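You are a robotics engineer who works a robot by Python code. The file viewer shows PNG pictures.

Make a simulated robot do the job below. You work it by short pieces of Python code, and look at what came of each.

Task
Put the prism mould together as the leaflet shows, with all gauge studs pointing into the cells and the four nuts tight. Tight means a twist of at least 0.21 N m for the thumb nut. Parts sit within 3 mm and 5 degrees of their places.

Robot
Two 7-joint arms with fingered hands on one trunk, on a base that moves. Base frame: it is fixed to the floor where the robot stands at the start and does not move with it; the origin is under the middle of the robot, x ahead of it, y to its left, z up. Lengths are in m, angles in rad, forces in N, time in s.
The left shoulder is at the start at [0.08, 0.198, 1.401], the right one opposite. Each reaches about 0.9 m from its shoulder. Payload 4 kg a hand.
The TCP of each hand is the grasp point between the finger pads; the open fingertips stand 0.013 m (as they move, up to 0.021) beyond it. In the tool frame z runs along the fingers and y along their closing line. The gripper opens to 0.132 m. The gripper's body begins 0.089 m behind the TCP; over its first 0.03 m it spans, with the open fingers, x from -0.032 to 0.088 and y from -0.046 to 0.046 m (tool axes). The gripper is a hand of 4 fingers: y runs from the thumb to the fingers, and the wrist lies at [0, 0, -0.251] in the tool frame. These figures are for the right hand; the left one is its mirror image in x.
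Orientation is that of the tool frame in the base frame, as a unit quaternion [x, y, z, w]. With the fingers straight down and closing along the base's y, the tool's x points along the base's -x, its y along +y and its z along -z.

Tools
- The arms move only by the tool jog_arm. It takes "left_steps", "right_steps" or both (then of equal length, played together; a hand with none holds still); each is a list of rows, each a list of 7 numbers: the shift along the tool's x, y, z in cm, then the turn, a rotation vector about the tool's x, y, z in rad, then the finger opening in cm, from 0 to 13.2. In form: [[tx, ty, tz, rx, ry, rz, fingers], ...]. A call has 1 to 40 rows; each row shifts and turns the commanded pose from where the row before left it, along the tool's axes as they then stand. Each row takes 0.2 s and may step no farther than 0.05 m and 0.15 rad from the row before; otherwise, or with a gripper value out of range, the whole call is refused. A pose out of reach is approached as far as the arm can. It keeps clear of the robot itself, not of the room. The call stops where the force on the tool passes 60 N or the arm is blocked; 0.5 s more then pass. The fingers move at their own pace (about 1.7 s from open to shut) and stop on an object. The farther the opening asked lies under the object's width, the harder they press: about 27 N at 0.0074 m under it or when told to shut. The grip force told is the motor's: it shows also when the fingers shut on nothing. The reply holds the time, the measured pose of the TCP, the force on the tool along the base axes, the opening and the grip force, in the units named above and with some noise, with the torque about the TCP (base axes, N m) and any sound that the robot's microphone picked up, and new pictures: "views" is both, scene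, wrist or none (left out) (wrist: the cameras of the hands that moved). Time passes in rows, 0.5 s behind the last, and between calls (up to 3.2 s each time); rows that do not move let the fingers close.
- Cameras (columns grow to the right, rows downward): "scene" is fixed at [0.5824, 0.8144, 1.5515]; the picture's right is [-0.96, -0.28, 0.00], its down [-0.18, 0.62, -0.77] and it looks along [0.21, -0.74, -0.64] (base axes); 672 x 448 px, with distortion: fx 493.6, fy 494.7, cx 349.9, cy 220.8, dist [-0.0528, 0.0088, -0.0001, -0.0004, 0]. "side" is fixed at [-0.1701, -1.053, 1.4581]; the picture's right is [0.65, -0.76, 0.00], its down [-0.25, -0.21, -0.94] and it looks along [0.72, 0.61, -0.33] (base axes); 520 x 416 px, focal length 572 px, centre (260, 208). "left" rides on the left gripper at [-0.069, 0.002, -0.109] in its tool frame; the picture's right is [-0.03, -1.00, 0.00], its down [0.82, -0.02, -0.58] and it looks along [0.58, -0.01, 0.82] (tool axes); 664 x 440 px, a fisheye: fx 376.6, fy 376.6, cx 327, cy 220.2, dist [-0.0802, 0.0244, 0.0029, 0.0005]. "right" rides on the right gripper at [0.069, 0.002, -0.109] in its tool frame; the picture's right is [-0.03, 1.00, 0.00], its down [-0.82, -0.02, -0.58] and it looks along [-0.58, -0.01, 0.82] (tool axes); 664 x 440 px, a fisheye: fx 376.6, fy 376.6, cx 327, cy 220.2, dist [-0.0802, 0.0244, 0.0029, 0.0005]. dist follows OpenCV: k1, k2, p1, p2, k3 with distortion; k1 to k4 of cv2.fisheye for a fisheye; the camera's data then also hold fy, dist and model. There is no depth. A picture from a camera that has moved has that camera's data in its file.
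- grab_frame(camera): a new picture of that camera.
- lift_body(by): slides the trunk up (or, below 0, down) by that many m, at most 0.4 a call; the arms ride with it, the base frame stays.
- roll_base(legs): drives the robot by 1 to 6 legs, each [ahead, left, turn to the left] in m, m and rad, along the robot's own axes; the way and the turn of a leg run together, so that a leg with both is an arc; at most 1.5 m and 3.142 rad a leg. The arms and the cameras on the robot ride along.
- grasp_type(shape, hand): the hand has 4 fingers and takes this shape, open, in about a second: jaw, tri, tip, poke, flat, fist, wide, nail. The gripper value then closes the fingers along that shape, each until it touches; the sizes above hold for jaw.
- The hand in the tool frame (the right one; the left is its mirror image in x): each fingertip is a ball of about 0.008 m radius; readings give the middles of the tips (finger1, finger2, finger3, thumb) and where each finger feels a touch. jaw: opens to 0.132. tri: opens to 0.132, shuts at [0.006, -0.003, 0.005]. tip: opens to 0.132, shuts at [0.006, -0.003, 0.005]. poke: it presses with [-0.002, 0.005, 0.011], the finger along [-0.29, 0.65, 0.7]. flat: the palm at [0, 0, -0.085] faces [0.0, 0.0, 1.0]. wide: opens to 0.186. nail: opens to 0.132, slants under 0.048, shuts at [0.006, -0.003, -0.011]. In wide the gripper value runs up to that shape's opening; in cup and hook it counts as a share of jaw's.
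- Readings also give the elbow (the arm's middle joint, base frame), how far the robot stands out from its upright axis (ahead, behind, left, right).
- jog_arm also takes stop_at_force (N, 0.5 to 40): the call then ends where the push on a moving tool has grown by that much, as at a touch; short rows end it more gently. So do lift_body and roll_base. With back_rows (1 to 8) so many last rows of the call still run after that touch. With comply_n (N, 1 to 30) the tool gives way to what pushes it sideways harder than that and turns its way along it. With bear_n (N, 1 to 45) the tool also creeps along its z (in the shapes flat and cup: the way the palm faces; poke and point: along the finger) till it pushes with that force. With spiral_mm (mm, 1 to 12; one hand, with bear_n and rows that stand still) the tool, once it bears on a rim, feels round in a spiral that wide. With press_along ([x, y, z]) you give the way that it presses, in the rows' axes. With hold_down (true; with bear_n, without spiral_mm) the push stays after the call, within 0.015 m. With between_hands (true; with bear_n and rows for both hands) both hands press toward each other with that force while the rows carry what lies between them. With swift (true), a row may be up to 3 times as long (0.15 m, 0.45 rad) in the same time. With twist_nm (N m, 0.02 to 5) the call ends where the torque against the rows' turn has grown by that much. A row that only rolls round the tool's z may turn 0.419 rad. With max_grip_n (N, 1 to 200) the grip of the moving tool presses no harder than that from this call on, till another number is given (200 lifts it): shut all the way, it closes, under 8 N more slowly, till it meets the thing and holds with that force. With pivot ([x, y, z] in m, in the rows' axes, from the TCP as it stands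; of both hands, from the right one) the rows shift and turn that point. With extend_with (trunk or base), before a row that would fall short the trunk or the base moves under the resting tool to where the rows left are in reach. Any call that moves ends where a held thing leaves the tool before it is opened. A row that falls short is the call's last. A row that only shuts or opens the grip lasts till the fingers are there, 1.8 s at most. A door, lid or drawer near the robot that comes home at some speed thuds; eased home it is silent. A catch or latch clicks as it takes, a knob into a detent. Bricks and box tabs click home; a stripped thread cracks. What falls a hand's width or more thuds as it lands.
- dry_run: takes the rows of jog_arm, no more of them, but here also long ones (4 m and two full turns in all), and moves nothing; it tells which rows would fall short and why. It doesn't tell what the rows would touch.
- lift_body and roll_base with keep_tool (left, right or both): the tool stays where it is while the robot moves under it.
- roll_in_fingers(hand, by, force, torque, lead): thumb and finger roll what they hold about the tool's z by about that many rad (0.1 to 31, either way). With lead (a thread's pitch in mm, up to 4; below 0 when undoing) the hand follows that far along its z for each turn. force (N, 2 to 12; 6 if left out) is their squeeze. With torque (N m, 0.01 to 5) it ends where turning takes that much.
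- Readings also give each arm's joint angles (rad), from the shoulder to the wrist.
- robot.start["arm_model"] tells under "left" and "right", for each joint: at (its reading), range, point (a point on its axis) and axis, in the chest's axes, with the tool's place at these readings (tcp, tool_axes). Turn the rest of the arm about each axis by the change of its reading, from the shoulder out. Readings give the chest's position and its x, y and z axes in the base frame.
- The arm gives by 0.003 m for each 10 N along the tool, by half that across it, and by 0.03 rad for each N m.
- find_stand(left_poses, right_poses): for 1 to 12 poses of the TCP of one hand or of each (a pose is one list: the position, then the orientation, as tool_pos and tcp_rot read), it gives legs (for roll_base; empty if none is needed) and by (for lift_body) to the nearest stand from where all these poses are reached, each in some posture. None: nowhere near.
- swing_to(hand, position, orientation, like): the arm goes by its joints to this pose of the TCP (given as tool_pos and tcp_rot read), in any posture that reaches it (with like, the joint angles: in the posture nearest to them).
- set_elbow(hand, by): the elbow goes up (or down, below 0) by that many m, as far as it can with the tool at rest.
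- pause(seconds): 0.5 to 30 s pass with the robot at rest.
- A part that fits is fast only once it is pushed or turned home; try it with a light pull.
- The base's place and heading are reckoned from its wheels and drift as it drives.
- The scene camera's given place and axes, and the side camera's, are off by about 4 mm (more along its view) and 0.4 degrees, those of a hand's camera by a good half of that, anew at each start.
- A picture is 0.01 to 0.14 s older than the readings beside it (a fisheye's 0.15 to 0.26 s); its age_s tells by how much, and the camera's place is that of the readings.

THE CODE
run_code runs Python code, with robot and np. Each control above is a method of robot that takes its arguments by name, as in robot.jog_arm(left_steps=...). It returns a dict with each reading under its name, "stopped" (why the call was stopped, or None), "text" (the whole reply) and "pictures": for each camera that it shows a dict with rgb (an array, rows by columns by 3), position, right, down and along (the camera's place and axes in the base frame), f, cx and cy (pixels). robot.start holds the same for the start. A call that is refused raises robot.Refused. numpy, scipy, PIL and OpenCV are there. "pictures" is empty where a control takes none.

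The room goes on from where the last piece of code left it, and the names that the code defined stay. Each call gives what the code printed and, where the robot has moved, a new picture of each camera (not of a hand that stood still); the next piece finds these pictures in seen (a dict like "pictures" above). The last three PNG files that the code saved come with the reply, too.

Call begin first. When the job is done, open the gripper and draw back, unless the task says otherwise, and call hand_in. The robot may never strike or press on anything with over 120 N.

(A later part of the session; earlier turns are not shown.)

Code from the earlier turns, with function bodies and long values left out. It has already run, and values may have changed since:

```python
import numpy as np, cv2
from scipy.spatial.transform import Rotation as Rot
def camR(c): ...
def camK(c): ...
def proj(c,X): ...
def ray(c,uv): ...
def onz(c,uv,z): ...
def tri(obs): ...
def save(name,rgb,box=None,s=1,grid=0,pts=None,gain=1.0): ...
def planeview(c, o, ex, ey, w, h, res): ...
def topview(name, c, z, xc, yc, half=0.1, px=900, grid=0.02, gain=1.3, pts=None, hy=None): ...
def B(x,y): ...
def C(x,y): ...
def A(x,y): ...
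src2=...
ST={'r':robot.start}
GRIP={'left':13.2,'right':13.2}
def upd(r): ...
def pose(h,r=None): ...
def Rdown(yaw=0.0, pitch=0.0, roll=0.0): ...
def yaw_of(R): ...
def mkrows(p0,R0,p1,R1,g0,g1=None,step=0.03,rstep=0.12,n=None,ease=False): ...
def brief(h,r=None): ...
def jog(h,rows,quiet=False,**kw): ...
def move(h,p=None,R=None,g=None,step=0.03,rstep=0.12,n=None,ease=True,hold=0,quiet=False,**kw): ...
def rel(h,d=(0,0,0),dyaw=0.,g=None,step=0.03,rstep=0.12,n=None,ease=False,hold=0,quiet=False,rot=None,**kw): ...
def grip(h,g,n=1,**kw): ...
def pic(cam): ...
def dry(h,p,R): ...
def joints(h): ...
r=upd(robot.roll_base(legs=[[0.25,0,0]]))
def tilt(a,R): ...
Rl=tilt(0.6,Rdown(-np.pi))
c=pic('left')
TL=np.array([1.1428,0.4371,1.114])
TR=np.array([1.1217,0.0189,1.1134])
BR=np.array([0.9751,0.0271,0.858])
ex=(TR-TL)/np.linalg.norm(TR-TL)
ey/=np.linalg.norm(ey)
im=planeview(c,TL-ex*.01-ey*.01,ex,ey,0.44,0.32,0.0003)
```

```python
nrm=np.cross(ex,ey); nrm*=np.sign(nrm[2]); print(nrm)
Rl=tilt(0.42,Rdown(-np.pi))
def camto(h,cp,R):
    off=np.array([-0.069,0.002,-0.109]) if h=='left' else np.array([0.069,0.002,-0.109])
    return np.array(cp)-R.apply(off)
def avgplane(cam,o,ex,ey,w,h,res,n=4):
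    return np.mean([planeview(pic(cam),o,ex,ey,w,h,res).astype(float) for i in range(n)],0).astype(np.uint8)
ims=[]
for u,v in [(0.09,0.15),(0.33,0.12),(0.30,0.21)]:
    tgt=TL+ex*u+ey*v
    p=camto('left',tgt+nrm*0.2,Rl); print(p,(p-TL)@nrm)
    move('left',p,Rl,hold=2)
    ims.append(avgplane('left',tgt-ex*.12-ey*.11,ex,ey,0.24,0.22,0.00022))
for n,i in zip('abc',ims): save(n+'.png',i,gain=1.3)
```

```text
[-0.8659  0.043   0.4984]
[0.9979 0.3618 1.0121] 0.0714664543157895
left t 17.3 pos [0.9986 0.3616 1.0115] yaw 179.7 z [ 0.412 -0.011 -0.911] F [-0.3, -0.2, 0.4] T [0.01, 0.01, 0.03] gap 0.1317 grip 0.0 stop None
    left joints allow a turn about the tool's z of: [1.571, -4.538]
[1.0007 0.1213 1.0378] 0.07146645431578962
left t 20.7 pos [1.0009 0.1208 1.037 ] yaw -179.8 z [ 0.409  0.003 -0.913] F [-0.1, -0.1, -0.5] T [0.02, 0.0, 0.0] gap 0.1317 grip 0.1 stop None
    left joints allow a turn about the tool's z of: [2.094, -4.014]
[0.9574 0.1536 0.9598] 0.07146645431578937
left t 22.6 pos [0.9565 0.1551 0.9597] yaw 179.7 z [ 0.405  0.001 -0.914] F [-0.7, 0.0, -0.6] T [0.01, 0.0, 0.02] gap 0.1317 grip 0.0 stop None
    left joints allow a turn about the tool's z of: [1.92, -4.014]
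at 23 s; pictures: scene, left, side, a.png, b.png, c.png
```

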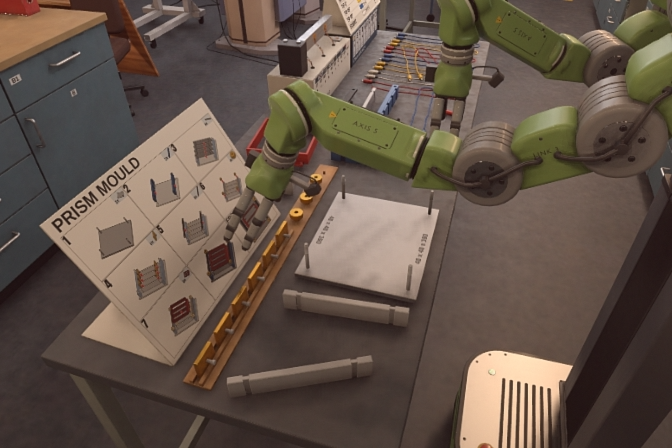

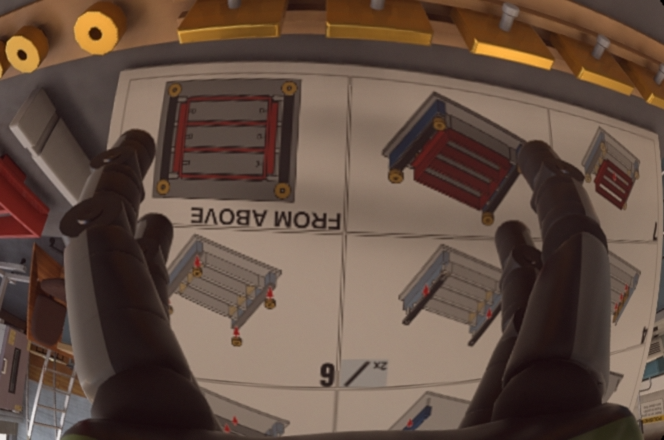

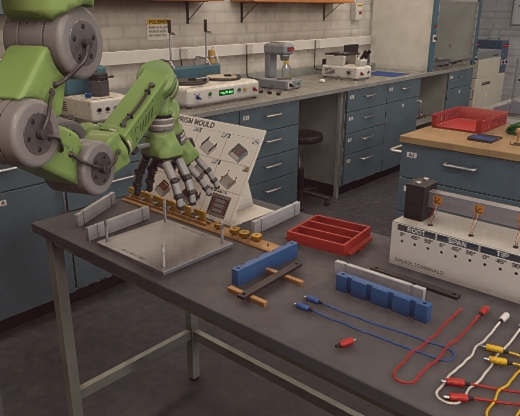

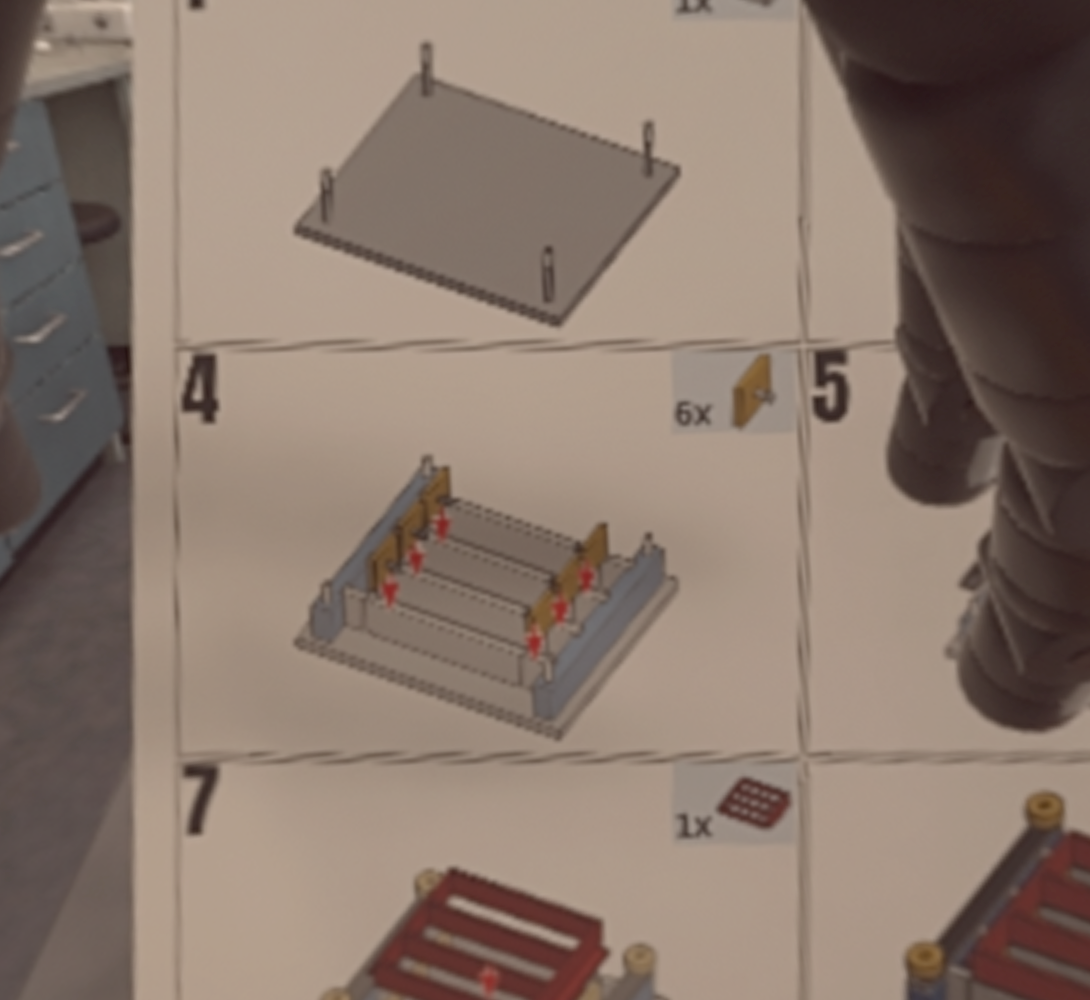

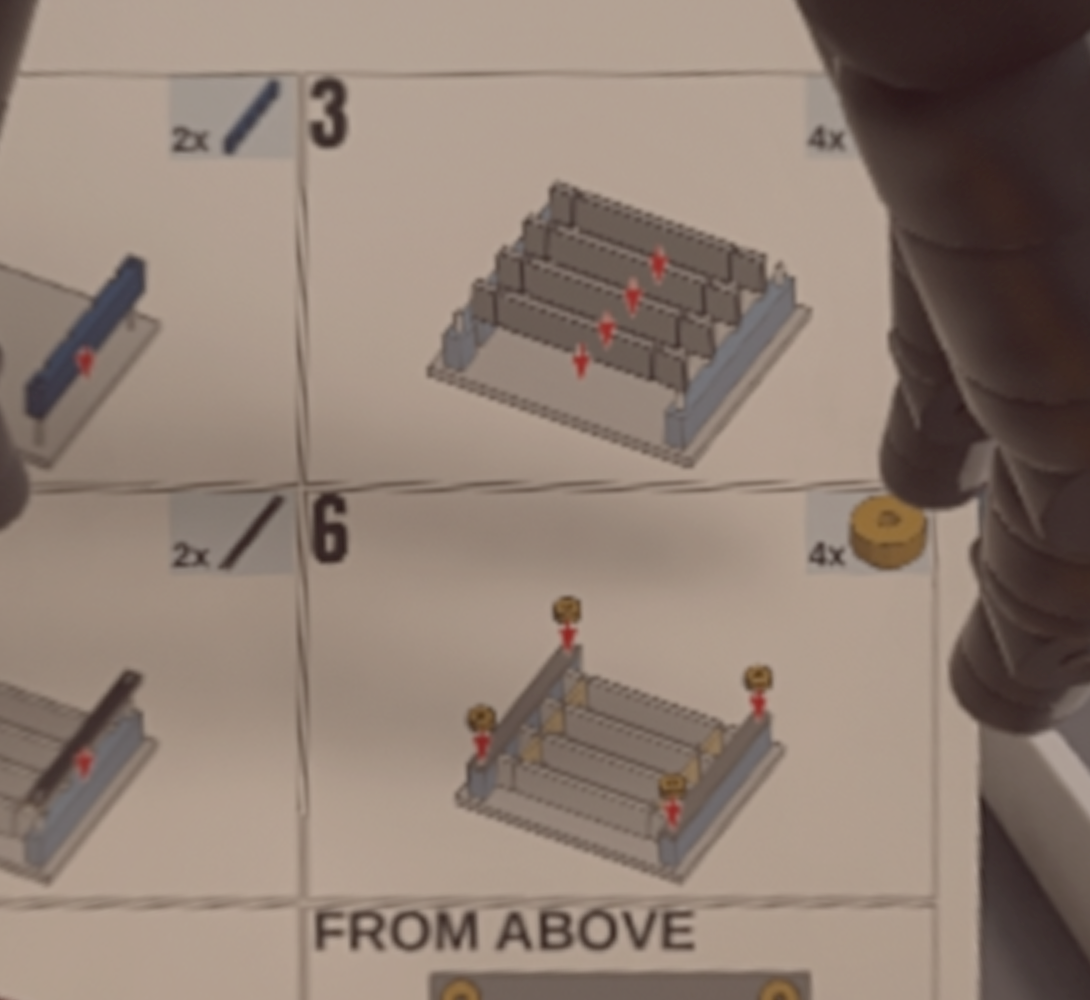

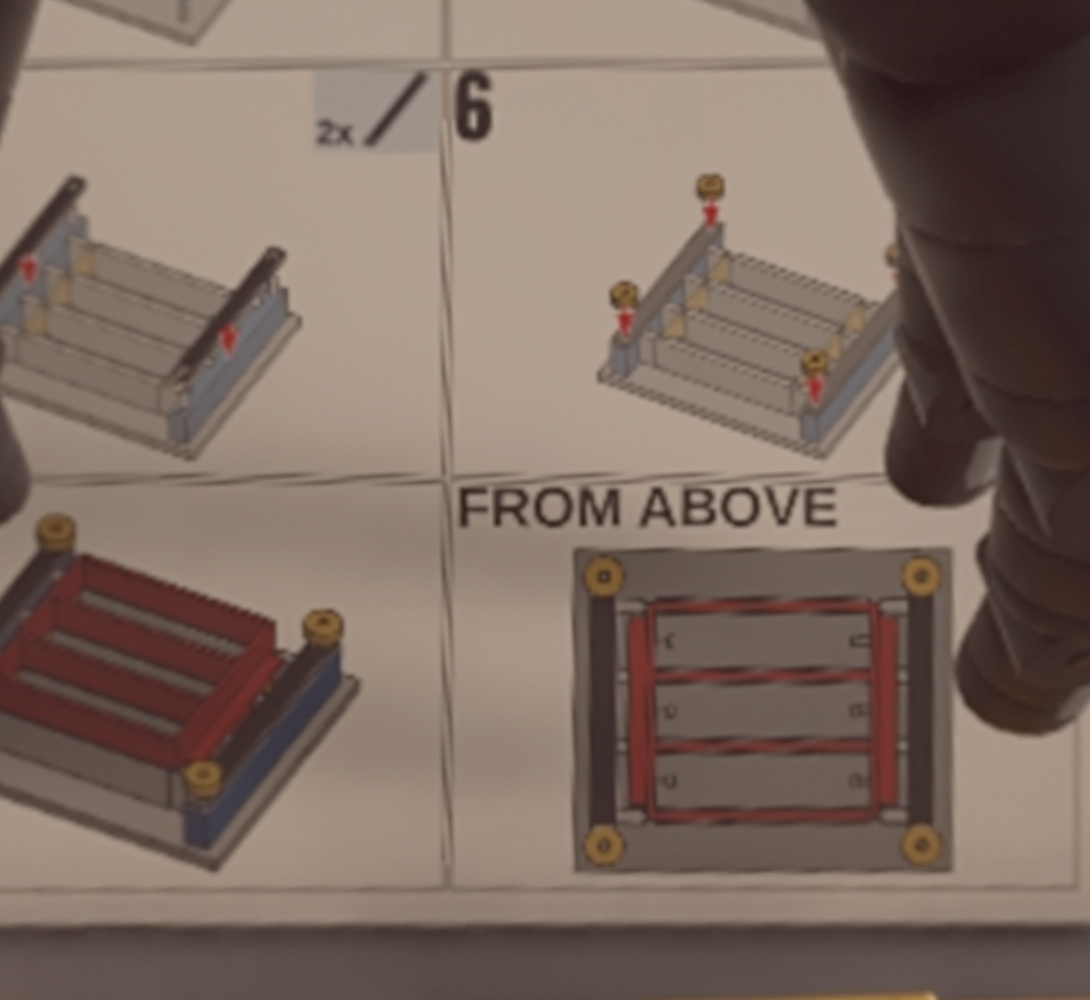

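```python
move('left',[0.88,0.16,1.02],Rl,quiet=True)
move('left',[0.78,0.10,1.02],Rdown(-np.pi),hold=2)
cs=[pic('left') for i in range(5)]
for c in cs: print(c['position'],c['along'],c['right'],c['age_s'],np.abs(c['rgb'].astype(int)-cs[0]['rgb']).mean())
for i in range(3):
    r=upd(robot.pause(seconds=0.5)); brief('left'); c=pic('left'); print(c['position'],c['along'],c['right'])
print(r['text'])
```

```text
left t 26.3 pos [0.7822 0.1032 1.0213] yaw 179.9 z [-0.002  0.004 -1.   ] F [-0.3, 0.5, 0.5] T [0.04, -0.03, 0.0] gap 0.1317 grip 0.0 stop None
    left joints allow a turn about the tool's z of: [2.793, -3.491]
[0.7122 0.1012 1.1316] [ 0.5773  0.0188 -0.8163] [-0.0243  0.9997  0.0058] 0.245 0.0
[0.7122 0.1012 1.1316] [ 0.5773  0.0188 -0.8163] [-0.0243  0.9997  0.0058] 0.245 5.362570737495436
[0.7122 0.1012 1.1316] [ 0.5773  0.0188 -0.8163] [-0.0243  0.9997  0.0058] 0.245 1.048095792259949
[0.7122 0.1012 1.1316] [ 0.5773  0.0188 -0.8163] [-0.0243  0.9997  0.0058] 0.245 1.4109220974808325
[0.7122 0.1012 1.1316] [ 0.5773  0.0188 -0.8163] [-0.0243  0.9997  0.0058] 0.245 9.354454180357795
left t 26.8 pos [0.7823 0.1032 1.0212] yaw 179.9 z [-0.002  0.004 -1.   ] F [-0.2, 0.7, -0.3] T [-0.01, -0.04, 0.0] gap 0.1317 grip 0.1 stop None
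[0.7123 0.1012 1.1316] [ 0.5769  0.0182 -0.8166] [-0.0244  0.9997  0.005 ]
left t 27.3 pos [0.7823 0.1031 1.0213] yaw 179.9 z [-0.002  0.004 -1.   ] F [0.2, 0.2, 0.3] T [0.01, -0.01, -0.05] gap 0.1317 grip 0.1 stop None
[0.7123 0.1012 1.1316] [ 0.577   0.0181 -0.8165] [-0.0244  0.9997  0.0049]
left t 27.8 pos [0.7823 0.1031 1.0212] yaw 179.9 z [-0.002  0.004 -1.   ] F [0.4, 0.2, 0.8] T [0.03, 0.0, 0.0] gap 0.1317 grip 0.1 stop None
[0.7123 0.1012 1.1316] [ 0.577   0.0181 -0.8165] [-0.0244  0.9997  0.0049]
t: 27.8
left_tool_pos: [0.7823, 0.1031, 1.0212]
left_tcp_rot: [1.0, -0.001, -0.001, -0.002]
left_ft_force: [0.4, 0.2, 0.8]
left_mean force: [-0.14, -0.06, -0.2]
left_wrist_torque: [0.03, 0.0, 0.0]
left_finger_gap: 0.1317
left_finger_force: 0.1
left_shape: jaw
left_fingertips: [[-0.018, 0.0738, 0.0059], [0.0172, 0.074, 0.0054], [0.018, -0.0742, 0.0049], [-0.0178, -0.0746, 0.0047]]
left_joint angles: [-0.211, -0.014, 1.063, 0.93, 1.07, -2.611, -0.288]
left_elbow: [0.4916, 0.1646, 1.1867]
right_tool_pos: [0.6338, -0.0884, 1.056]
right_tcp_rot: [0.0, 1.0, 0.0, -0.001]
right_ft_force: [0.1, -0.2, 0.5]
right_mean force: [-0.45, 0.02, 0.41]
right_wrist_torque: [0.0, 0.03, 0.0]
right_finger_gap: 0.1322
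right_finger_force: 0.1
right_shape: jaw
right_fingertips: [[0.0182, 0.0737, 0.0059], [-0.0176, 0.0732, 0.0048], [-0.0181, -0.0737, 0.0061], [0.0178, -0.074, 0.0048]]
right_joint angles: [-0.354, -0.77, 1.583, 1.248, 1.847, 2.861, 0.628]
right_elbow: [0.3621, -0.1869, 1.1961]
trunk travel left (down, up): [-0.812, 0.028]
robot x, y, heading: [0.2522, -0.001, -0.001]
stands out: [0.583, 0.275, 0.278, 0.31]
chest position: [0.2572, -0.0008, 1.4063]
chest axes: [[1.0, 0.0, -0.0018], [0.0, 1.0, 0.0001], [0.0018, -0.0001, 1.0]]
at 28 s; pictures: scene, left, side
```

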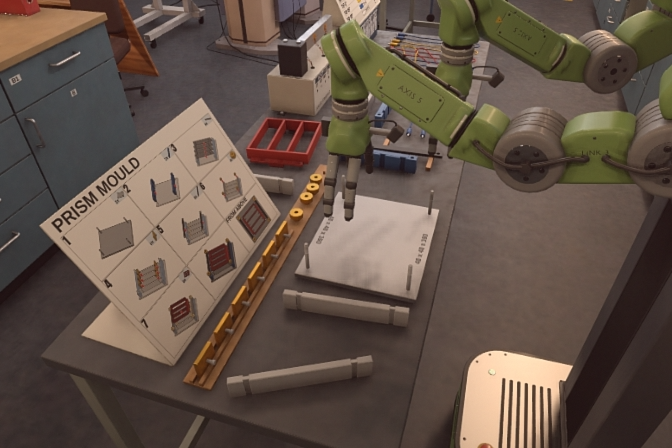

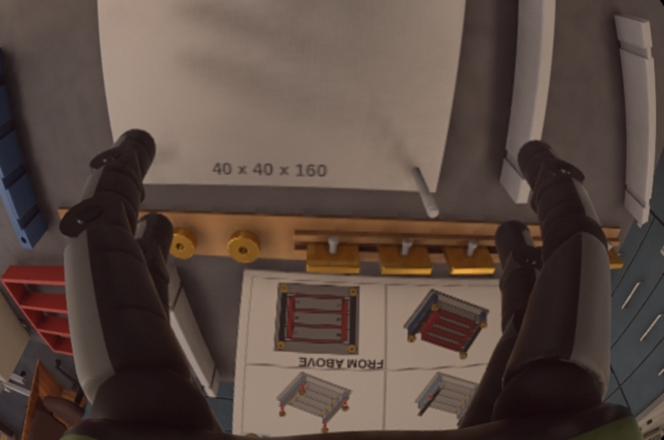

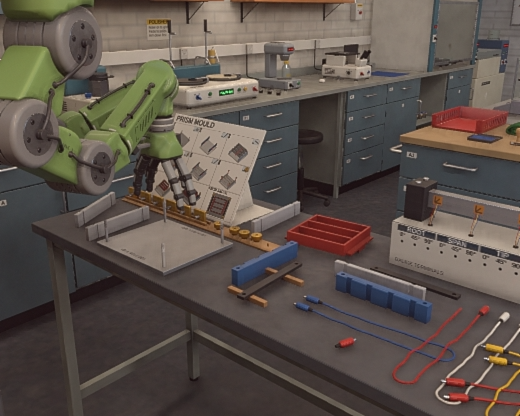

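```python
src3=r'''
CAMOFF={'left':np.array([-0.069,0.002,-0.109]),'right':np.array([0.069,0.002,-0.109])}
def snap(h,n=3):
    cs=[pic(h) for i in range(n)]
    c=dict(cs[0]); g=[x['rgb'].astype(float) for x in cs]; m=np.mean([x.mean() for x in g])
    c['rgb']=np.clip(np.mean([x*m/x.mean() for x in g],0),0,255).astype(np.uint8)
    c['cam']=h
    if h in('left','right'):
        c['tp'],c['tR']=pose(h); c['tips']=np.array(ST['r'][h+'_fingertips']); c['base']=ST['r']['robot x, y, heading']
    return c
def goto(h,p=None,R=None,g=None,tol=0.0006,rtol=0.004,it=3,quiet=False,**kw):
    p0,R0=pose(h); p=p0 if p is None else np.array(p,float); R=R0 if R is None else R
    r=move(h,p,R,g,quiet=True,hold=1,**kw)
    for i in range(it):
        if r['stopped']: break
        p0,R0=pose(h)
        if np.linalg.norm(p0-p)<tol and (R0.inv()*R).magnitude()<rtol: break
        if np.linalg.norm(p0-p)>0.02: print('FAR OFF',p0-p); break
        r=move(h,p,R,g,quiet=True,hold=1,ease=False,step=0.01)
    if not quiet: brief(h)
    return r
'''
open('util3.py','w').write(src3); exec(src3)
move('right',[0.68,-0.38,1.08],Rdown(0))
VL=[]
for p,yaw in [([0.70,0.06,1.03],-np.pi),([0.66,0.14,0.99],-np.pi),([0.75,0.12,1.03],-1.5*np.pi),([0.75,0.06,1.05],-np.pi),([0.75,0.0,1.03],-np.pi/2),([0.80,0.06,1.03],0),([0.77,0.16,0.98],-0.3),([0.75,0.10,1.0],-np.pi/2)]:
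    goto('left',p,Rdown(yaw),it=0); robot.pause(seconds=0.5); upd(robot.pause(seconds=0.5)); VL.append(snap('left'))
def mont(name,ims,cols=2,s=1):
    ims=[np.array(i) for i in ims]; H=max(i.shape[0] for i in ims); W=max(i.shape[1] for i in ims)
    rows=-(-len(ims)//cols); M=np.zeros((rows*H,cols*W,3),np.uint8)
    for k,i in enumerate(ims): M[k//cols*H:k//cols*H+i.shape[0],k%cols*W:k%cols*W+i.shape[1]]=i[:,:,:3]
    save(name,M,s=s)
mont('a.png',[c['rgb'] for c in VL],2)
```

```text
right t 29.7 pos [ 0.6565 -0.2304  1.0661] yaw 0.1 z [ 0.008  0.002 -1.   ] F [0.1, -0.7, 0.2] T [-0.03, 0.01, -0.02] gap 0.1322 grip 0.1 stop None
    right hand out of reach, approached as far as the arm can: row 7 (row 7: the arm would meet the robot's body; short by 0.018 m and 0.0 rad)
    right joints allow a turn about the tool's z of: [2.793, -3.142]
left t 31.6 pos [0.6989 0.0585 1.03  ] yaw -180.0 z [-0.004 -0.006 -1.   ] F [0.0, 0.1, 0.0] T [0.01, 0.02, -0.02] gap 0.1317 grip 0.0 stop None
    left joints allow a turn about the tool's z of: [2.967, -3.142]
left t 34.3 pos [0.6604 0.1399 0.9889] yaw -180.0 z [ 0.002  0.    -1.   ] F [0.9, -0.6, -0.1] T [0.04, 0.01, 0.0] gap 0.1317 grip 0.0 stop None
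    left joints allow a turn about the tool's z of: [2.793, -3.491]
left t 39.1 pos [0.7496 0.1198 1.0315] yaw 89.8 z [ 0.     0.003 -1.   ] F [0.1, 0.6, -0.5] T [-0.02, 0.0, 0.02] gap 0.1317 grip 0.0 stop None
    left joints allow a turn about the tool's z of: [1.222, -5.061]
left t 44.0 pos [0.7499 0.0605 1.0496] yaw -180.0 z [ 0.    -0.004 -1.   ] F [0.4, -0.5, -0.1] T [-0.04, 0.01, -0.01] gap 0.1317 grip 0.1 stop None
    left joints allow a turn about the tool's z of: [2.967, -3.316]
left t 48.9 pos [ 0.7502 -0.0006  1.0298] yaw -90.0 z [ 0.    -0.003 -1.   ] F [-0.9, 0.2, -0.5] T [-0.02, -0.02, 0.03] gap 0.1317 grip 0.1 stop None
    left joints allow a turn about the tool's z of: [4.712, -1.745]
left t 53.7 pos [0.801  0.061  1.0285] yaw 0.2 z [-0.002  0.006 -1.   ] F [-1.2, 0.5, 0.0] T [0.01, 0.0, 0.03] gap 0.1317 grip 0.2 stop None
    left joints allow a turn about the tool's z of: [6.109, -0.349]
left t 56.5 pos [0.767  0.1587 0.9796] yaw -17.5 z [ 0.001 -0.008 -1.   ] F [-0.2, -0.5, 0.3] T [-0.01, -0.01, -0.02] gap 0.1317 grip 0.0 stop None
    left joints allow a turn about the tool's z of: [5.585, -0.873]
left t 60.7 pos [0.752  0.1003 1.0001] yaw -90.0 z [ 0.003  0.003 -1.   ] F [0.1, 0.5, -0.4] T [0.01, -0.01, 0.01] gap 0.1317 grip 0.0 stop None
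    left joints allow a turn about the tool's z of: [4.538, -1.92]
at 62 s; pictures: scene, right, left, side, a.png
```

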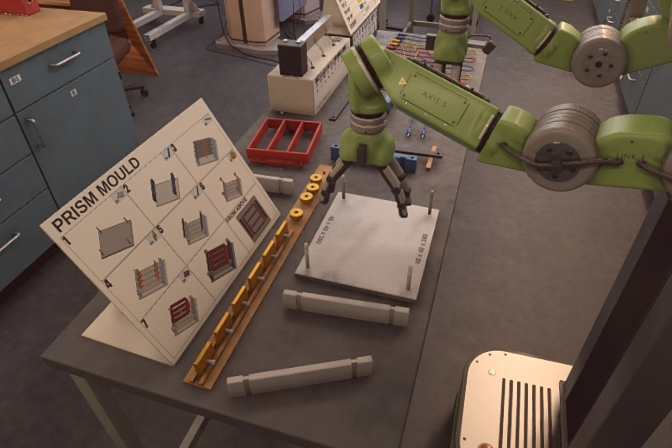

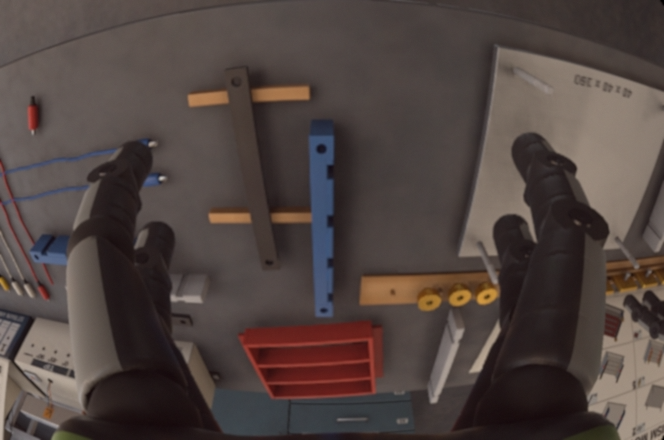

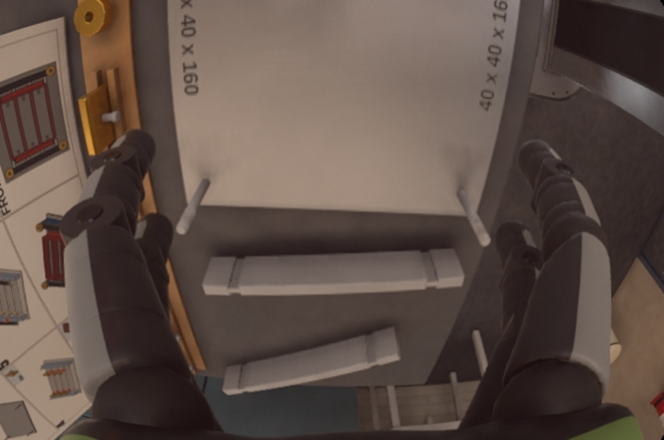

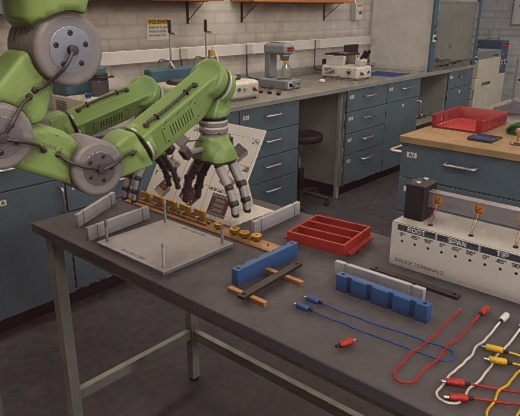

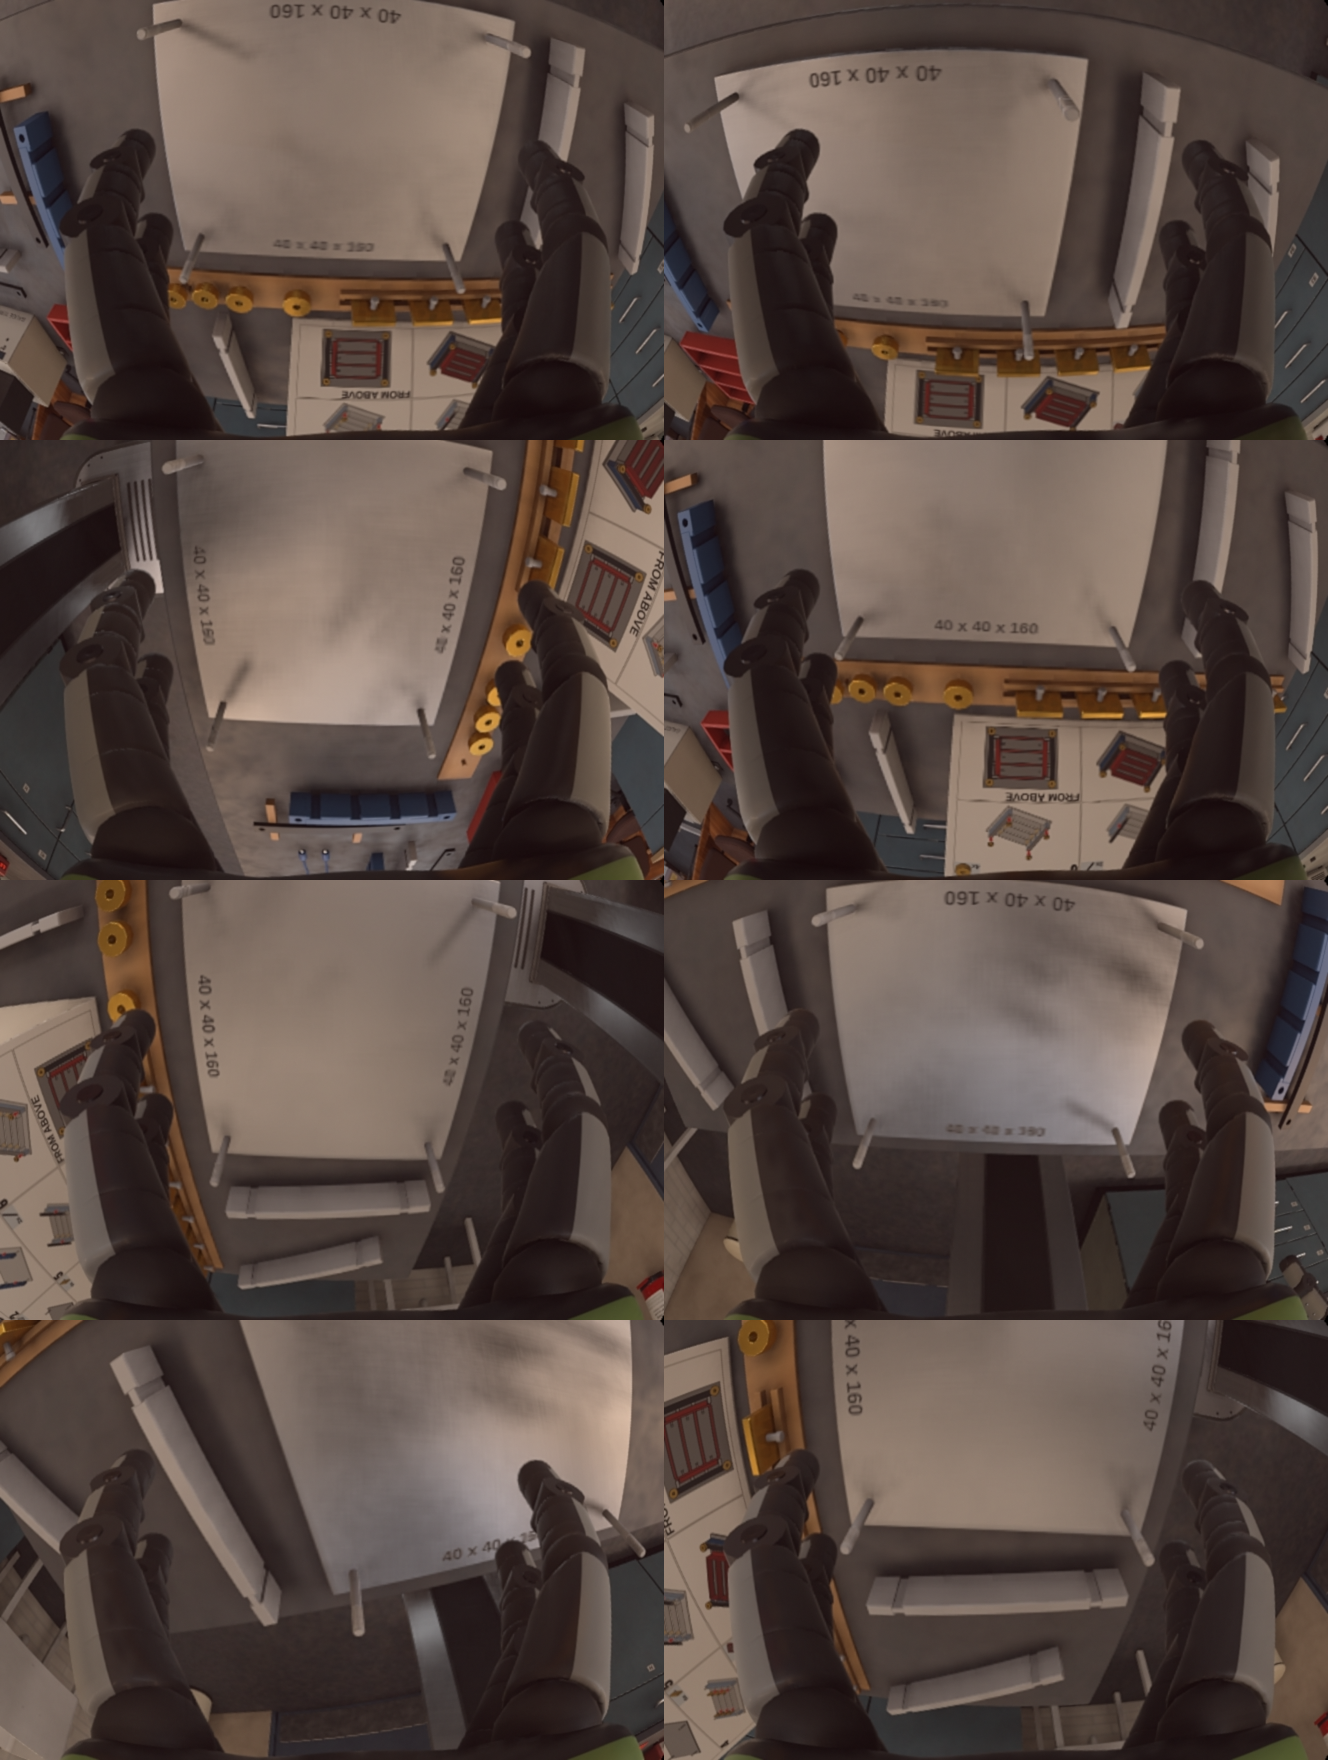

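```python
src4=r'''
from scipy.optimize import least_squares
from scipy.ndimage import map_coordinates, gaussian_filter
CAL={'left':np.zeros(6),'right':np.zeros(6),'scene':np.zeros(6),'side':np.zeros(6)}
MASK={}
def cal(c,k=None):
    if k is None: k=CAL[c['cam']]
    raw=c.get('raw',c)
    M=camR(raw); d=dict(c); d['raw']=raw
    d['position']=raw['position']+k[:3]@M
    M2=Rot.from_rotvec(k[3:6]).as_matrix().T@M
    d['right'],d['down'],d['along']=M2
    return d
def chan(c,ch):
    key='_'+ch; raw=c.get('raw',c)
    if key not in raw:
        f=c['rgb'].astype(float)
        g={'g':f.mean(2),'r':f[...,0],'b':f[...,2]-f[...,0],'y':(f[...,0]+f[...,1])/2-f[...,2],'red':f[...,0]-f[...,1]}[ch]
        raw[key]=gaussian_filter(g,0.6)
    return raw[key]
def edgefind(c,X,T,N,pol,rad=6,ch='g',thr=2.5,mask=None):
    # X points, T tangents, N a 3D direction to the 'outside'; pol=+1: brighter outside, -1 darker outside, 0 either
    u=proj(c,X); t=proj(c,X+T*1e-3)-u; t/=np.linalg.norm(t,axis=1)[:,None]
    n=np.c_[-t[:,1],t[:,0]]; o=proj(c,X+N*1e-3)-u; n*=np.where((n*o).sum(1)<0,-1,1)[:,None]
    s=np.arange(-rad-1,rad+1.01,0.25); g=chan(c,ch); H,W=g.shape
    prof=0
    for a in(-1,0,1):
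        q=u[:,None,:]+n[:,None,:]*s[None,:,None]+t[:,None,:]*a
        prof=prof+map_coordinates(g,[q[...,1],q[...,0]],order=1,mode='nearest')/3
    d=(prof[:,4:]-prof[:,:-4]); ss=s[2:-2]
    d=np.abs(d) if pol==0 else d*pol
    i=d.argmax(1); k=np.arange(len(X)); pk=d[k,i]
    w=np.clip(d-0.6*pk[:,None],0,None)*(np.abs(ss[None]-ss[i][:,None])<2.5)
    off=(w*ss).sum(1)/np.maximum(w.sum(1),1e-9)
    e=u+n*off[:,None]
    ok=(pk>thr)&(i>1)&(i<len(ss)-2)&(e[:,0]>3)&(e[:,0]<W-4)&(e[:,1]>3)&(e[:,1]<H-4)
    if mask is not None:
        ok&=~mask[np.clip(e[:,1].round().astype(int),0,H-1),np.clip(e[:,0].round().astype(int),0,W-1)]
    return e,n,ok
def seg(a,b,N,pol,n=20,ch='g',thr=2.5):
    a=np.array(a,float);b=np.array(b,float);t=np.linspace(0,1,n)[:,None]
    T=(b-a)/np.linalg.norm(b-a)
    return dict(X=a+(b-a)*t,T=np.tile(T,(n,1)),N=np.tile(np.array(N,float),(n,1)),pol=pol,ch=ch,thr=thr)
def circ(ctr,r,pol,n=24,ch='g',thr=2.5,a0=0,a1=2*np.pi,R=np.eye(3)):
    a=np.linspace(a0,a1,n,endpoint=False); N=np.c_[np.cos(a),np.sin(a),0*a]@R.T; T=np.c_[-np.sin(a),np.cos(a),0*a]@R.T
    return dict(X=np.array(ctr)+r*N,T=T,N=N,pol=pol,ch=ch,thr=thr)
def xf(segs,p,R):
    M=R.as_matrix() if hasattr(R,'as_matrix') else R
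    return [dict(s,X=s['X']@M.T+p,T=s['T']@M.T,N=s['N']@M.T) for s in segs]
def Rz(a): return Rot.from_euler('z',a)
def fit(views,model,x0,rads=(8,4,2.5),camf=None,prior=None,masks=None,show=None,verbose=True,scale=None):
    # model(x,c)->segments ; camf(x,c,i)->camera
    x=np.array(x0,float); camf=camf or (lambda x,c,i: cal(c))
    for rad in rads:
        obs=[]
        for i,c in enumerate(views):
            cc=camf(x,c,i); m=masks[i] if masks is not None else c.get('mask',MASK.get(c['cam']))
            obs.append([edgefind(cc,s['X'],s['T'],s['N'],s['pol'],rad,s['ch'],s['thr'],m) for s in model(x,cc)])
        O=[(np.vstack([o[0] for o in ob]),np.vstack([o[1] for o in ob]),np.hstack([o[2] for o in ob])) for ob in obs]
        def res(x,split=False):
            out=[]
            for i,c in enumerate(views):
                cc=camf(x,c,i); X=np.vstack([s['X'] for s in model(x,cc)]); e,n,ok=O[i]
                out.append(((proj(cc,X[ok])-e[ok])*n[ok]).sum(1) if ok.any() else np.zeros(0))
            if split: return out
            if prior is not None: out.append(prior(x))
            return np.hstack(out)
        s=least_squares(res,x,loss='cauchy',f_scale=max(0.4,rad/6),x_scale=0.001,diff_step=None,max_nfev=30); x=s.x
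    rr=res(x,True)
    if verbose: print('n',[len(r) for r in rr],'med|res|',[round(float(np.median(np.abs(r))),2) if len(r) else None for r in rr])
    if show:
        ims=[]
        for i,c in enumerate(views):
            cc=camf(x,c,i); S=2; im=cv2.resize(np.clip(255*(c['rgb']/255.)**0.75,0,255).astype(np.uint8),None,fx=S,fy=S,interpolation=cv2.INTER_CUBIC)
            for u in proj(cc,np.vstack([s['X'] for s in model(x,cc)])): 
                if abs(u).max()<2000: cv2.circle(im,(int((u[0]+.5)*S),int((u[1]+.5)*S)),1,(0,255,0),-1)
            for u in O[i][0][O[i][2]]: cv2.circle(im,(int((u[0]+.5)*S),int((u[1]+.5)*S)),0,(255,0,0),-1)
            ims.append(im)
        mont(show,ims[:4],2 if len(ims)>1 else 1,s=0.75 if len(ims)>1 else 1)
    return x
def mont(name,ims,cols=2,s=1):
    ims=[np.array(i) for i in ims]; H=max(i.shape[0] for i in ims); W=max(i.shape[1] for i in ims)
    rows=-(-len(ims)//cols); M=np.zeros((rows*H,cols*W,3),np.uint8)
    for k,i in enumerate(ims): M[k//cols*H:k//cols*H+i.shape[0],k%cols*W:k%cols*W+i.shape[1]]=i[:,:,:3]
    save(name,M,s=s)
def polymask(polys,shape=(440,664)):
    m=np.zeros(shape,np.uint8)
    for p in polys: cv2.fillPoly(m,[np.array(p,np.int32)],1)
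    return m>0
OPENMASK=polymask([[(115,122),(162,122),(162,205),(180,215),(182,310),(228,425),(228,440),(55,440),(55,210),(85,150)],[(505,125),(550,125),(592,165),(618,230),(625,440),(445,440),(490,320),(488,210),(510,200)],[(0,425),(664,425),(664,440),(0,440)]])
MASK['left']=OPENMASK; MASK['right']=OPENMASK
def plate_model(x,c=None):
    cx,cy,z,yaw,a,b=x[:6]
    S=[seg([a,-b*.85,0],[a,b*.85,0],[1,0,0],-1,30),seg([-a,-b*.85,0],[-a,b*.85,0],[-1,0,0],-1,30),seg([-a*.85,b,0],[a*.85,b,0],[0,1,0],-1,30),seg([-a*.85,-b,0],[a*.85,-b,0],[0,-1,0],-1,30)]
    return xf(S,[cx,cy,z],Rz(yaw))
'''
open('util4.py','w').write(src4); exec(src4)
x0=[0.75,0.062,0.86,-0.015,0.12,0.14]
x=fit(VL,plate_model,x0,rads=(12,6,3)); print(x)
x=fit(VL,plate_model,np.r_[x,np.zeros(6)],rads=(6,3,2),camf=lambda x,c,i:cal(c,x[6:12]),prior=lambda x:np.r_[x[6:9]/0.003,x[9:12]/0.005]*0.3,show='a.png'); print(x); xL=x
for c in VL:
    print(fit([c],lambda y,c:plate_model(np.r_[y,x[4:6]]),x[:4],rads=(3,2),camf=lambda y,c,i:cal(c,x[6:12]),verbose=False))
```

```text
n [91, 91, 11, 81, 31, 43, 14, 0] med|res| [0.29, 0.37, 3.1, 0.38, 1.78, 0.42, 0.19, None]
[ 0.746   0.0597  0.8655 -0.0172  0.1205  0.1398]
n [91, 91, 90, 82, 88, 100, 67, 68] med|res| [0.12, 0.31, 0.18, 0.36, 0.12, 0.13, 0.13, 0.17]
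[ 0.746   0.0552  0.8254 -0.019   0.1201  0.1398 -0.0041 -0.0217  0.0331  0.0051 -0.0009  0.0003]
[ 0.7466  0.0553  0.8253 -0.0177]
[ 0.746   0.0554  0.8244 -0.017 ]
[ 0.7459  0.0559  0.8257 -0.0193]
[ 0.7457  0.0553  0.8264 -0.0196]
[ 0.746   0.0567  0.8253 -0.0189]
[ 0.746   0.0552  0.8255 -0.0217]
[ 0.7464  0.0551  0.8253 -0.018 ]
[ 0.7462  0.0552  0.8254 -0.0175]
at 62 s; pictures: a.png
```

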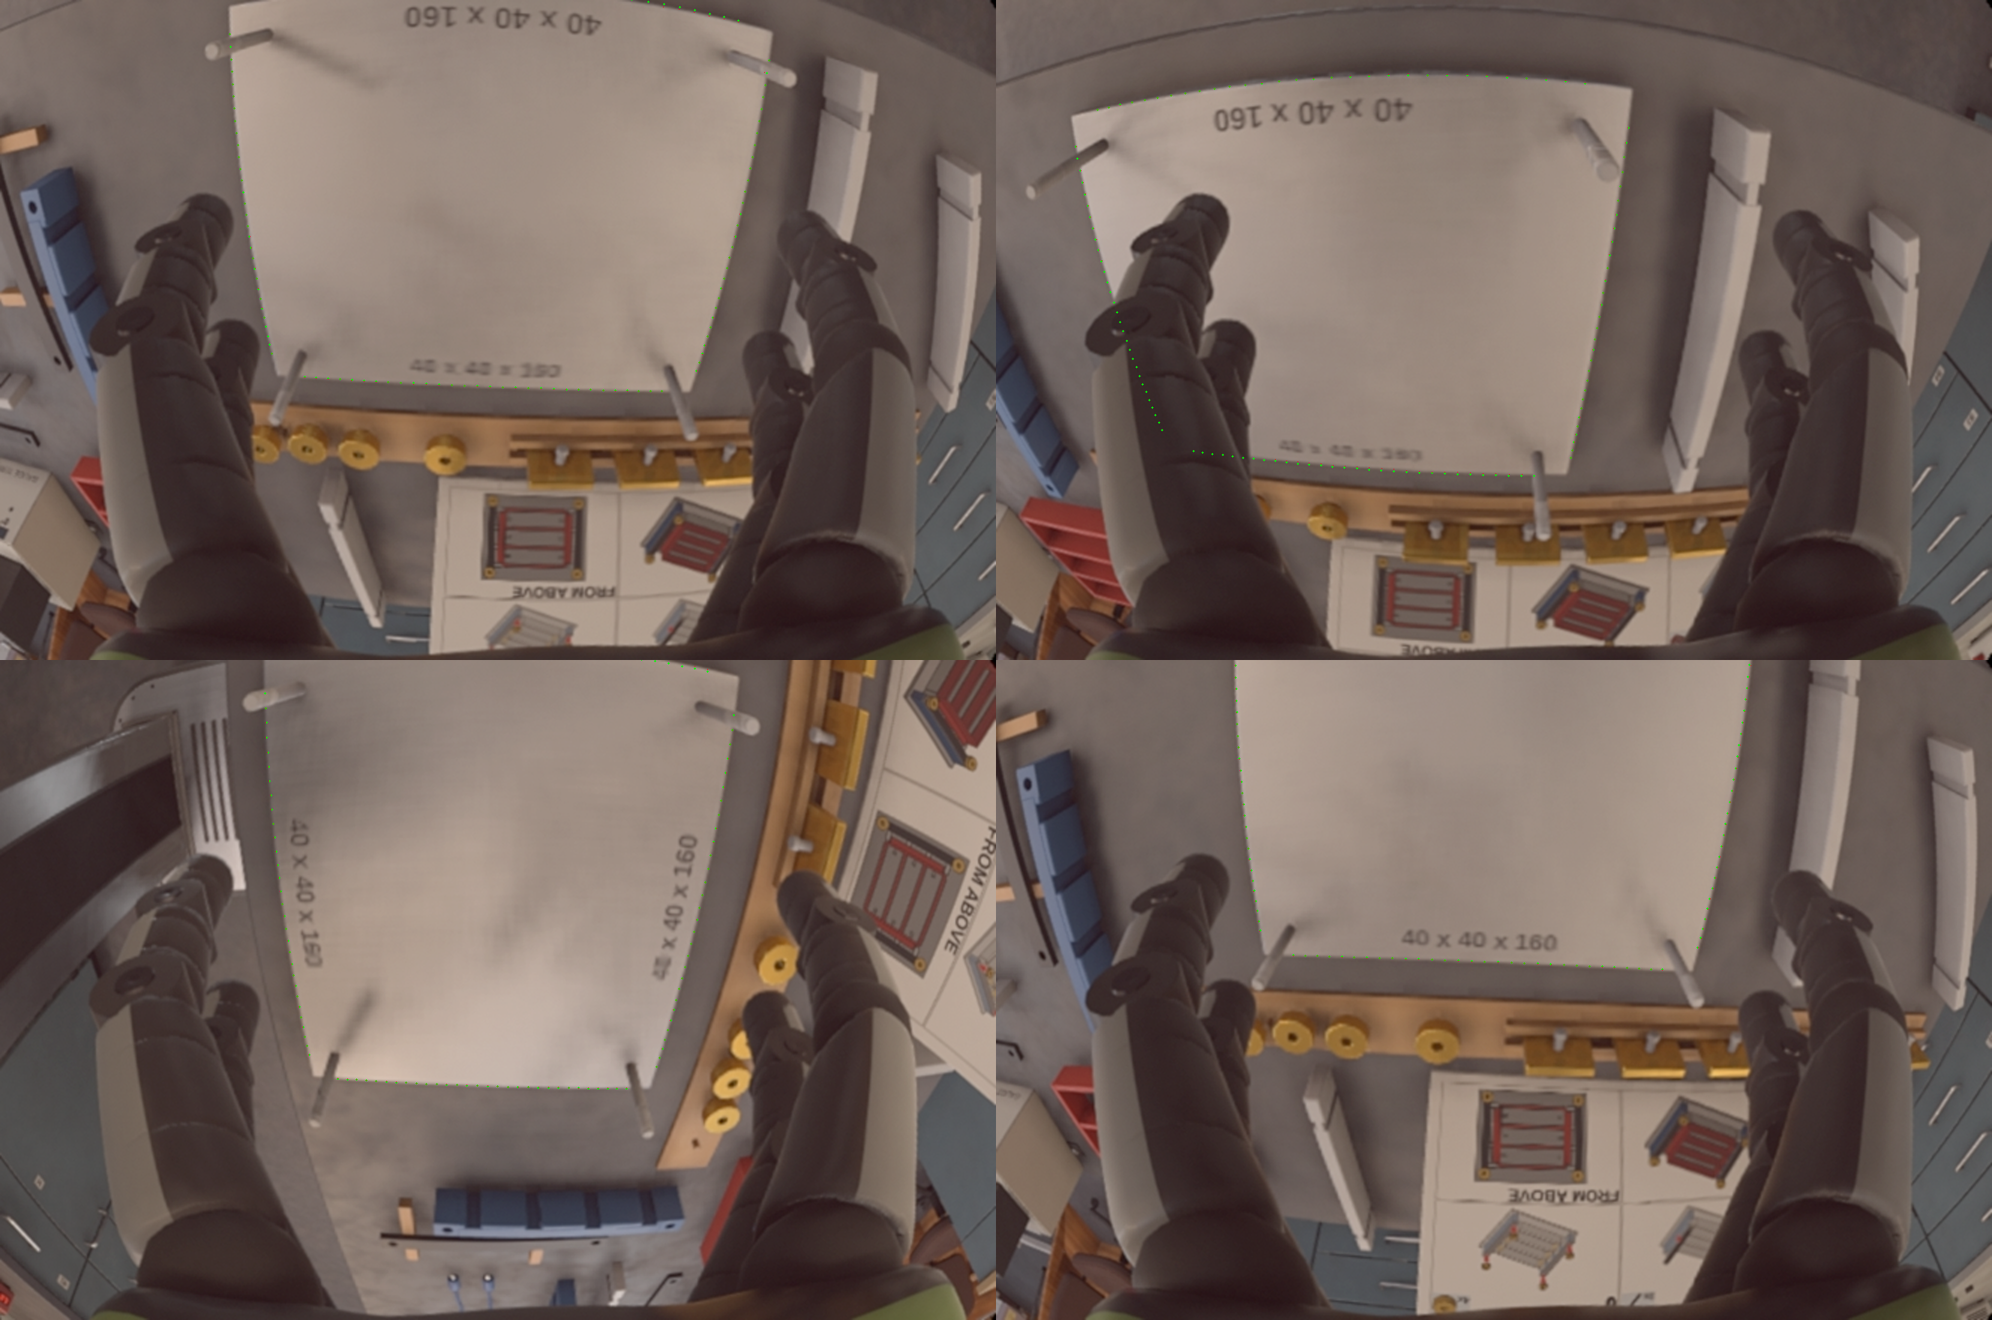

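```python
def look(h,p,R,it=0):
    r=goto(h,p,R,it=it,quiet=True)
    if 'out of reach' in r['text']: brief(h)
    upd(robot.pause(seconds=0.7)); return snap(h)
for p,R in [([0.80,0.10,1.03],tilt(0.5,Rdown(-np.pi/2))),([0.72,0.08,1.02],tilt(0.4,Rdown(-np.pi))),([0.75,0.14,1.02],Rot.from_euler('x',-0.45)*Rdown(-np.pi)),([0.75,0.04,1.02],Rot.from_euler('x',0.35)*Rdown(-np.pi))]:
    VL.append(look('left',p,R))
xx=np.r_[0.746,0.0552,0.863,-0.019,0.12,0.14,-0.004,0,0,0.005,0,0]
x=fit(VL[::-1],plate_model,xx,rads=(12,6,3,2),camf=lambda x,c,i:cal(c,x[6:12]),prior=lambda x:np.r_[x[6:9]/0.003,x[9:12]/0.005]*0.3,show='a.png'); print(x); xL=x
for c in VL:
    print(fit([c],lambda y,c:plate_model(np.r_[y,x[4:6]]),x[:4],rads=(3,2),camf=lambda y,c,i:cal(c,x[6:12]),verbose=False))
```

```text
n [66, 79, 70, 42, 68, 67, 100, 89, 82, 90, 91, 91] med|res| [0.37, 0.27, 0.32, 0.42, 0.14, 0.08, 0.15, 0.12, 0.31, 0.22, 0.4, 0.46]
[ 0.7461  0.0551  0.8635 -0.0189  0.1204  0.1404 -0.0042  0.0002  0.0011  0.004  -0.0006  0.0001]
[ 0.7471  0.0555  0.8631 -0.0174]
[ 0.7462  0.0549  0.8626 -0.0167]
[ 0.7458  0.0557  0.8638 -0.0189]
[ 0.7459  0.0553  0.8642 -0.0193]
[ 0.7461  0.0568  0.8634 -0.0185]
[ 0.7458  0.055   0.8634 -0.0209]
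[ 0.7463  0.055   0.8634 -0.0176]
[ 0.7462  0.0549  0.8635 -0.0171]
[ 0.7465  0.0534  0.8633 -0.017 ]
[ 0.7462  0.0552  0.8639 -0.0185]
[ 0.7451  0.0553  0.8638 -0.0194]
[ 0.7455  0.0549  0.8632 -0.0189]
at 76 s; pictures: scene, left, side, a.png
```

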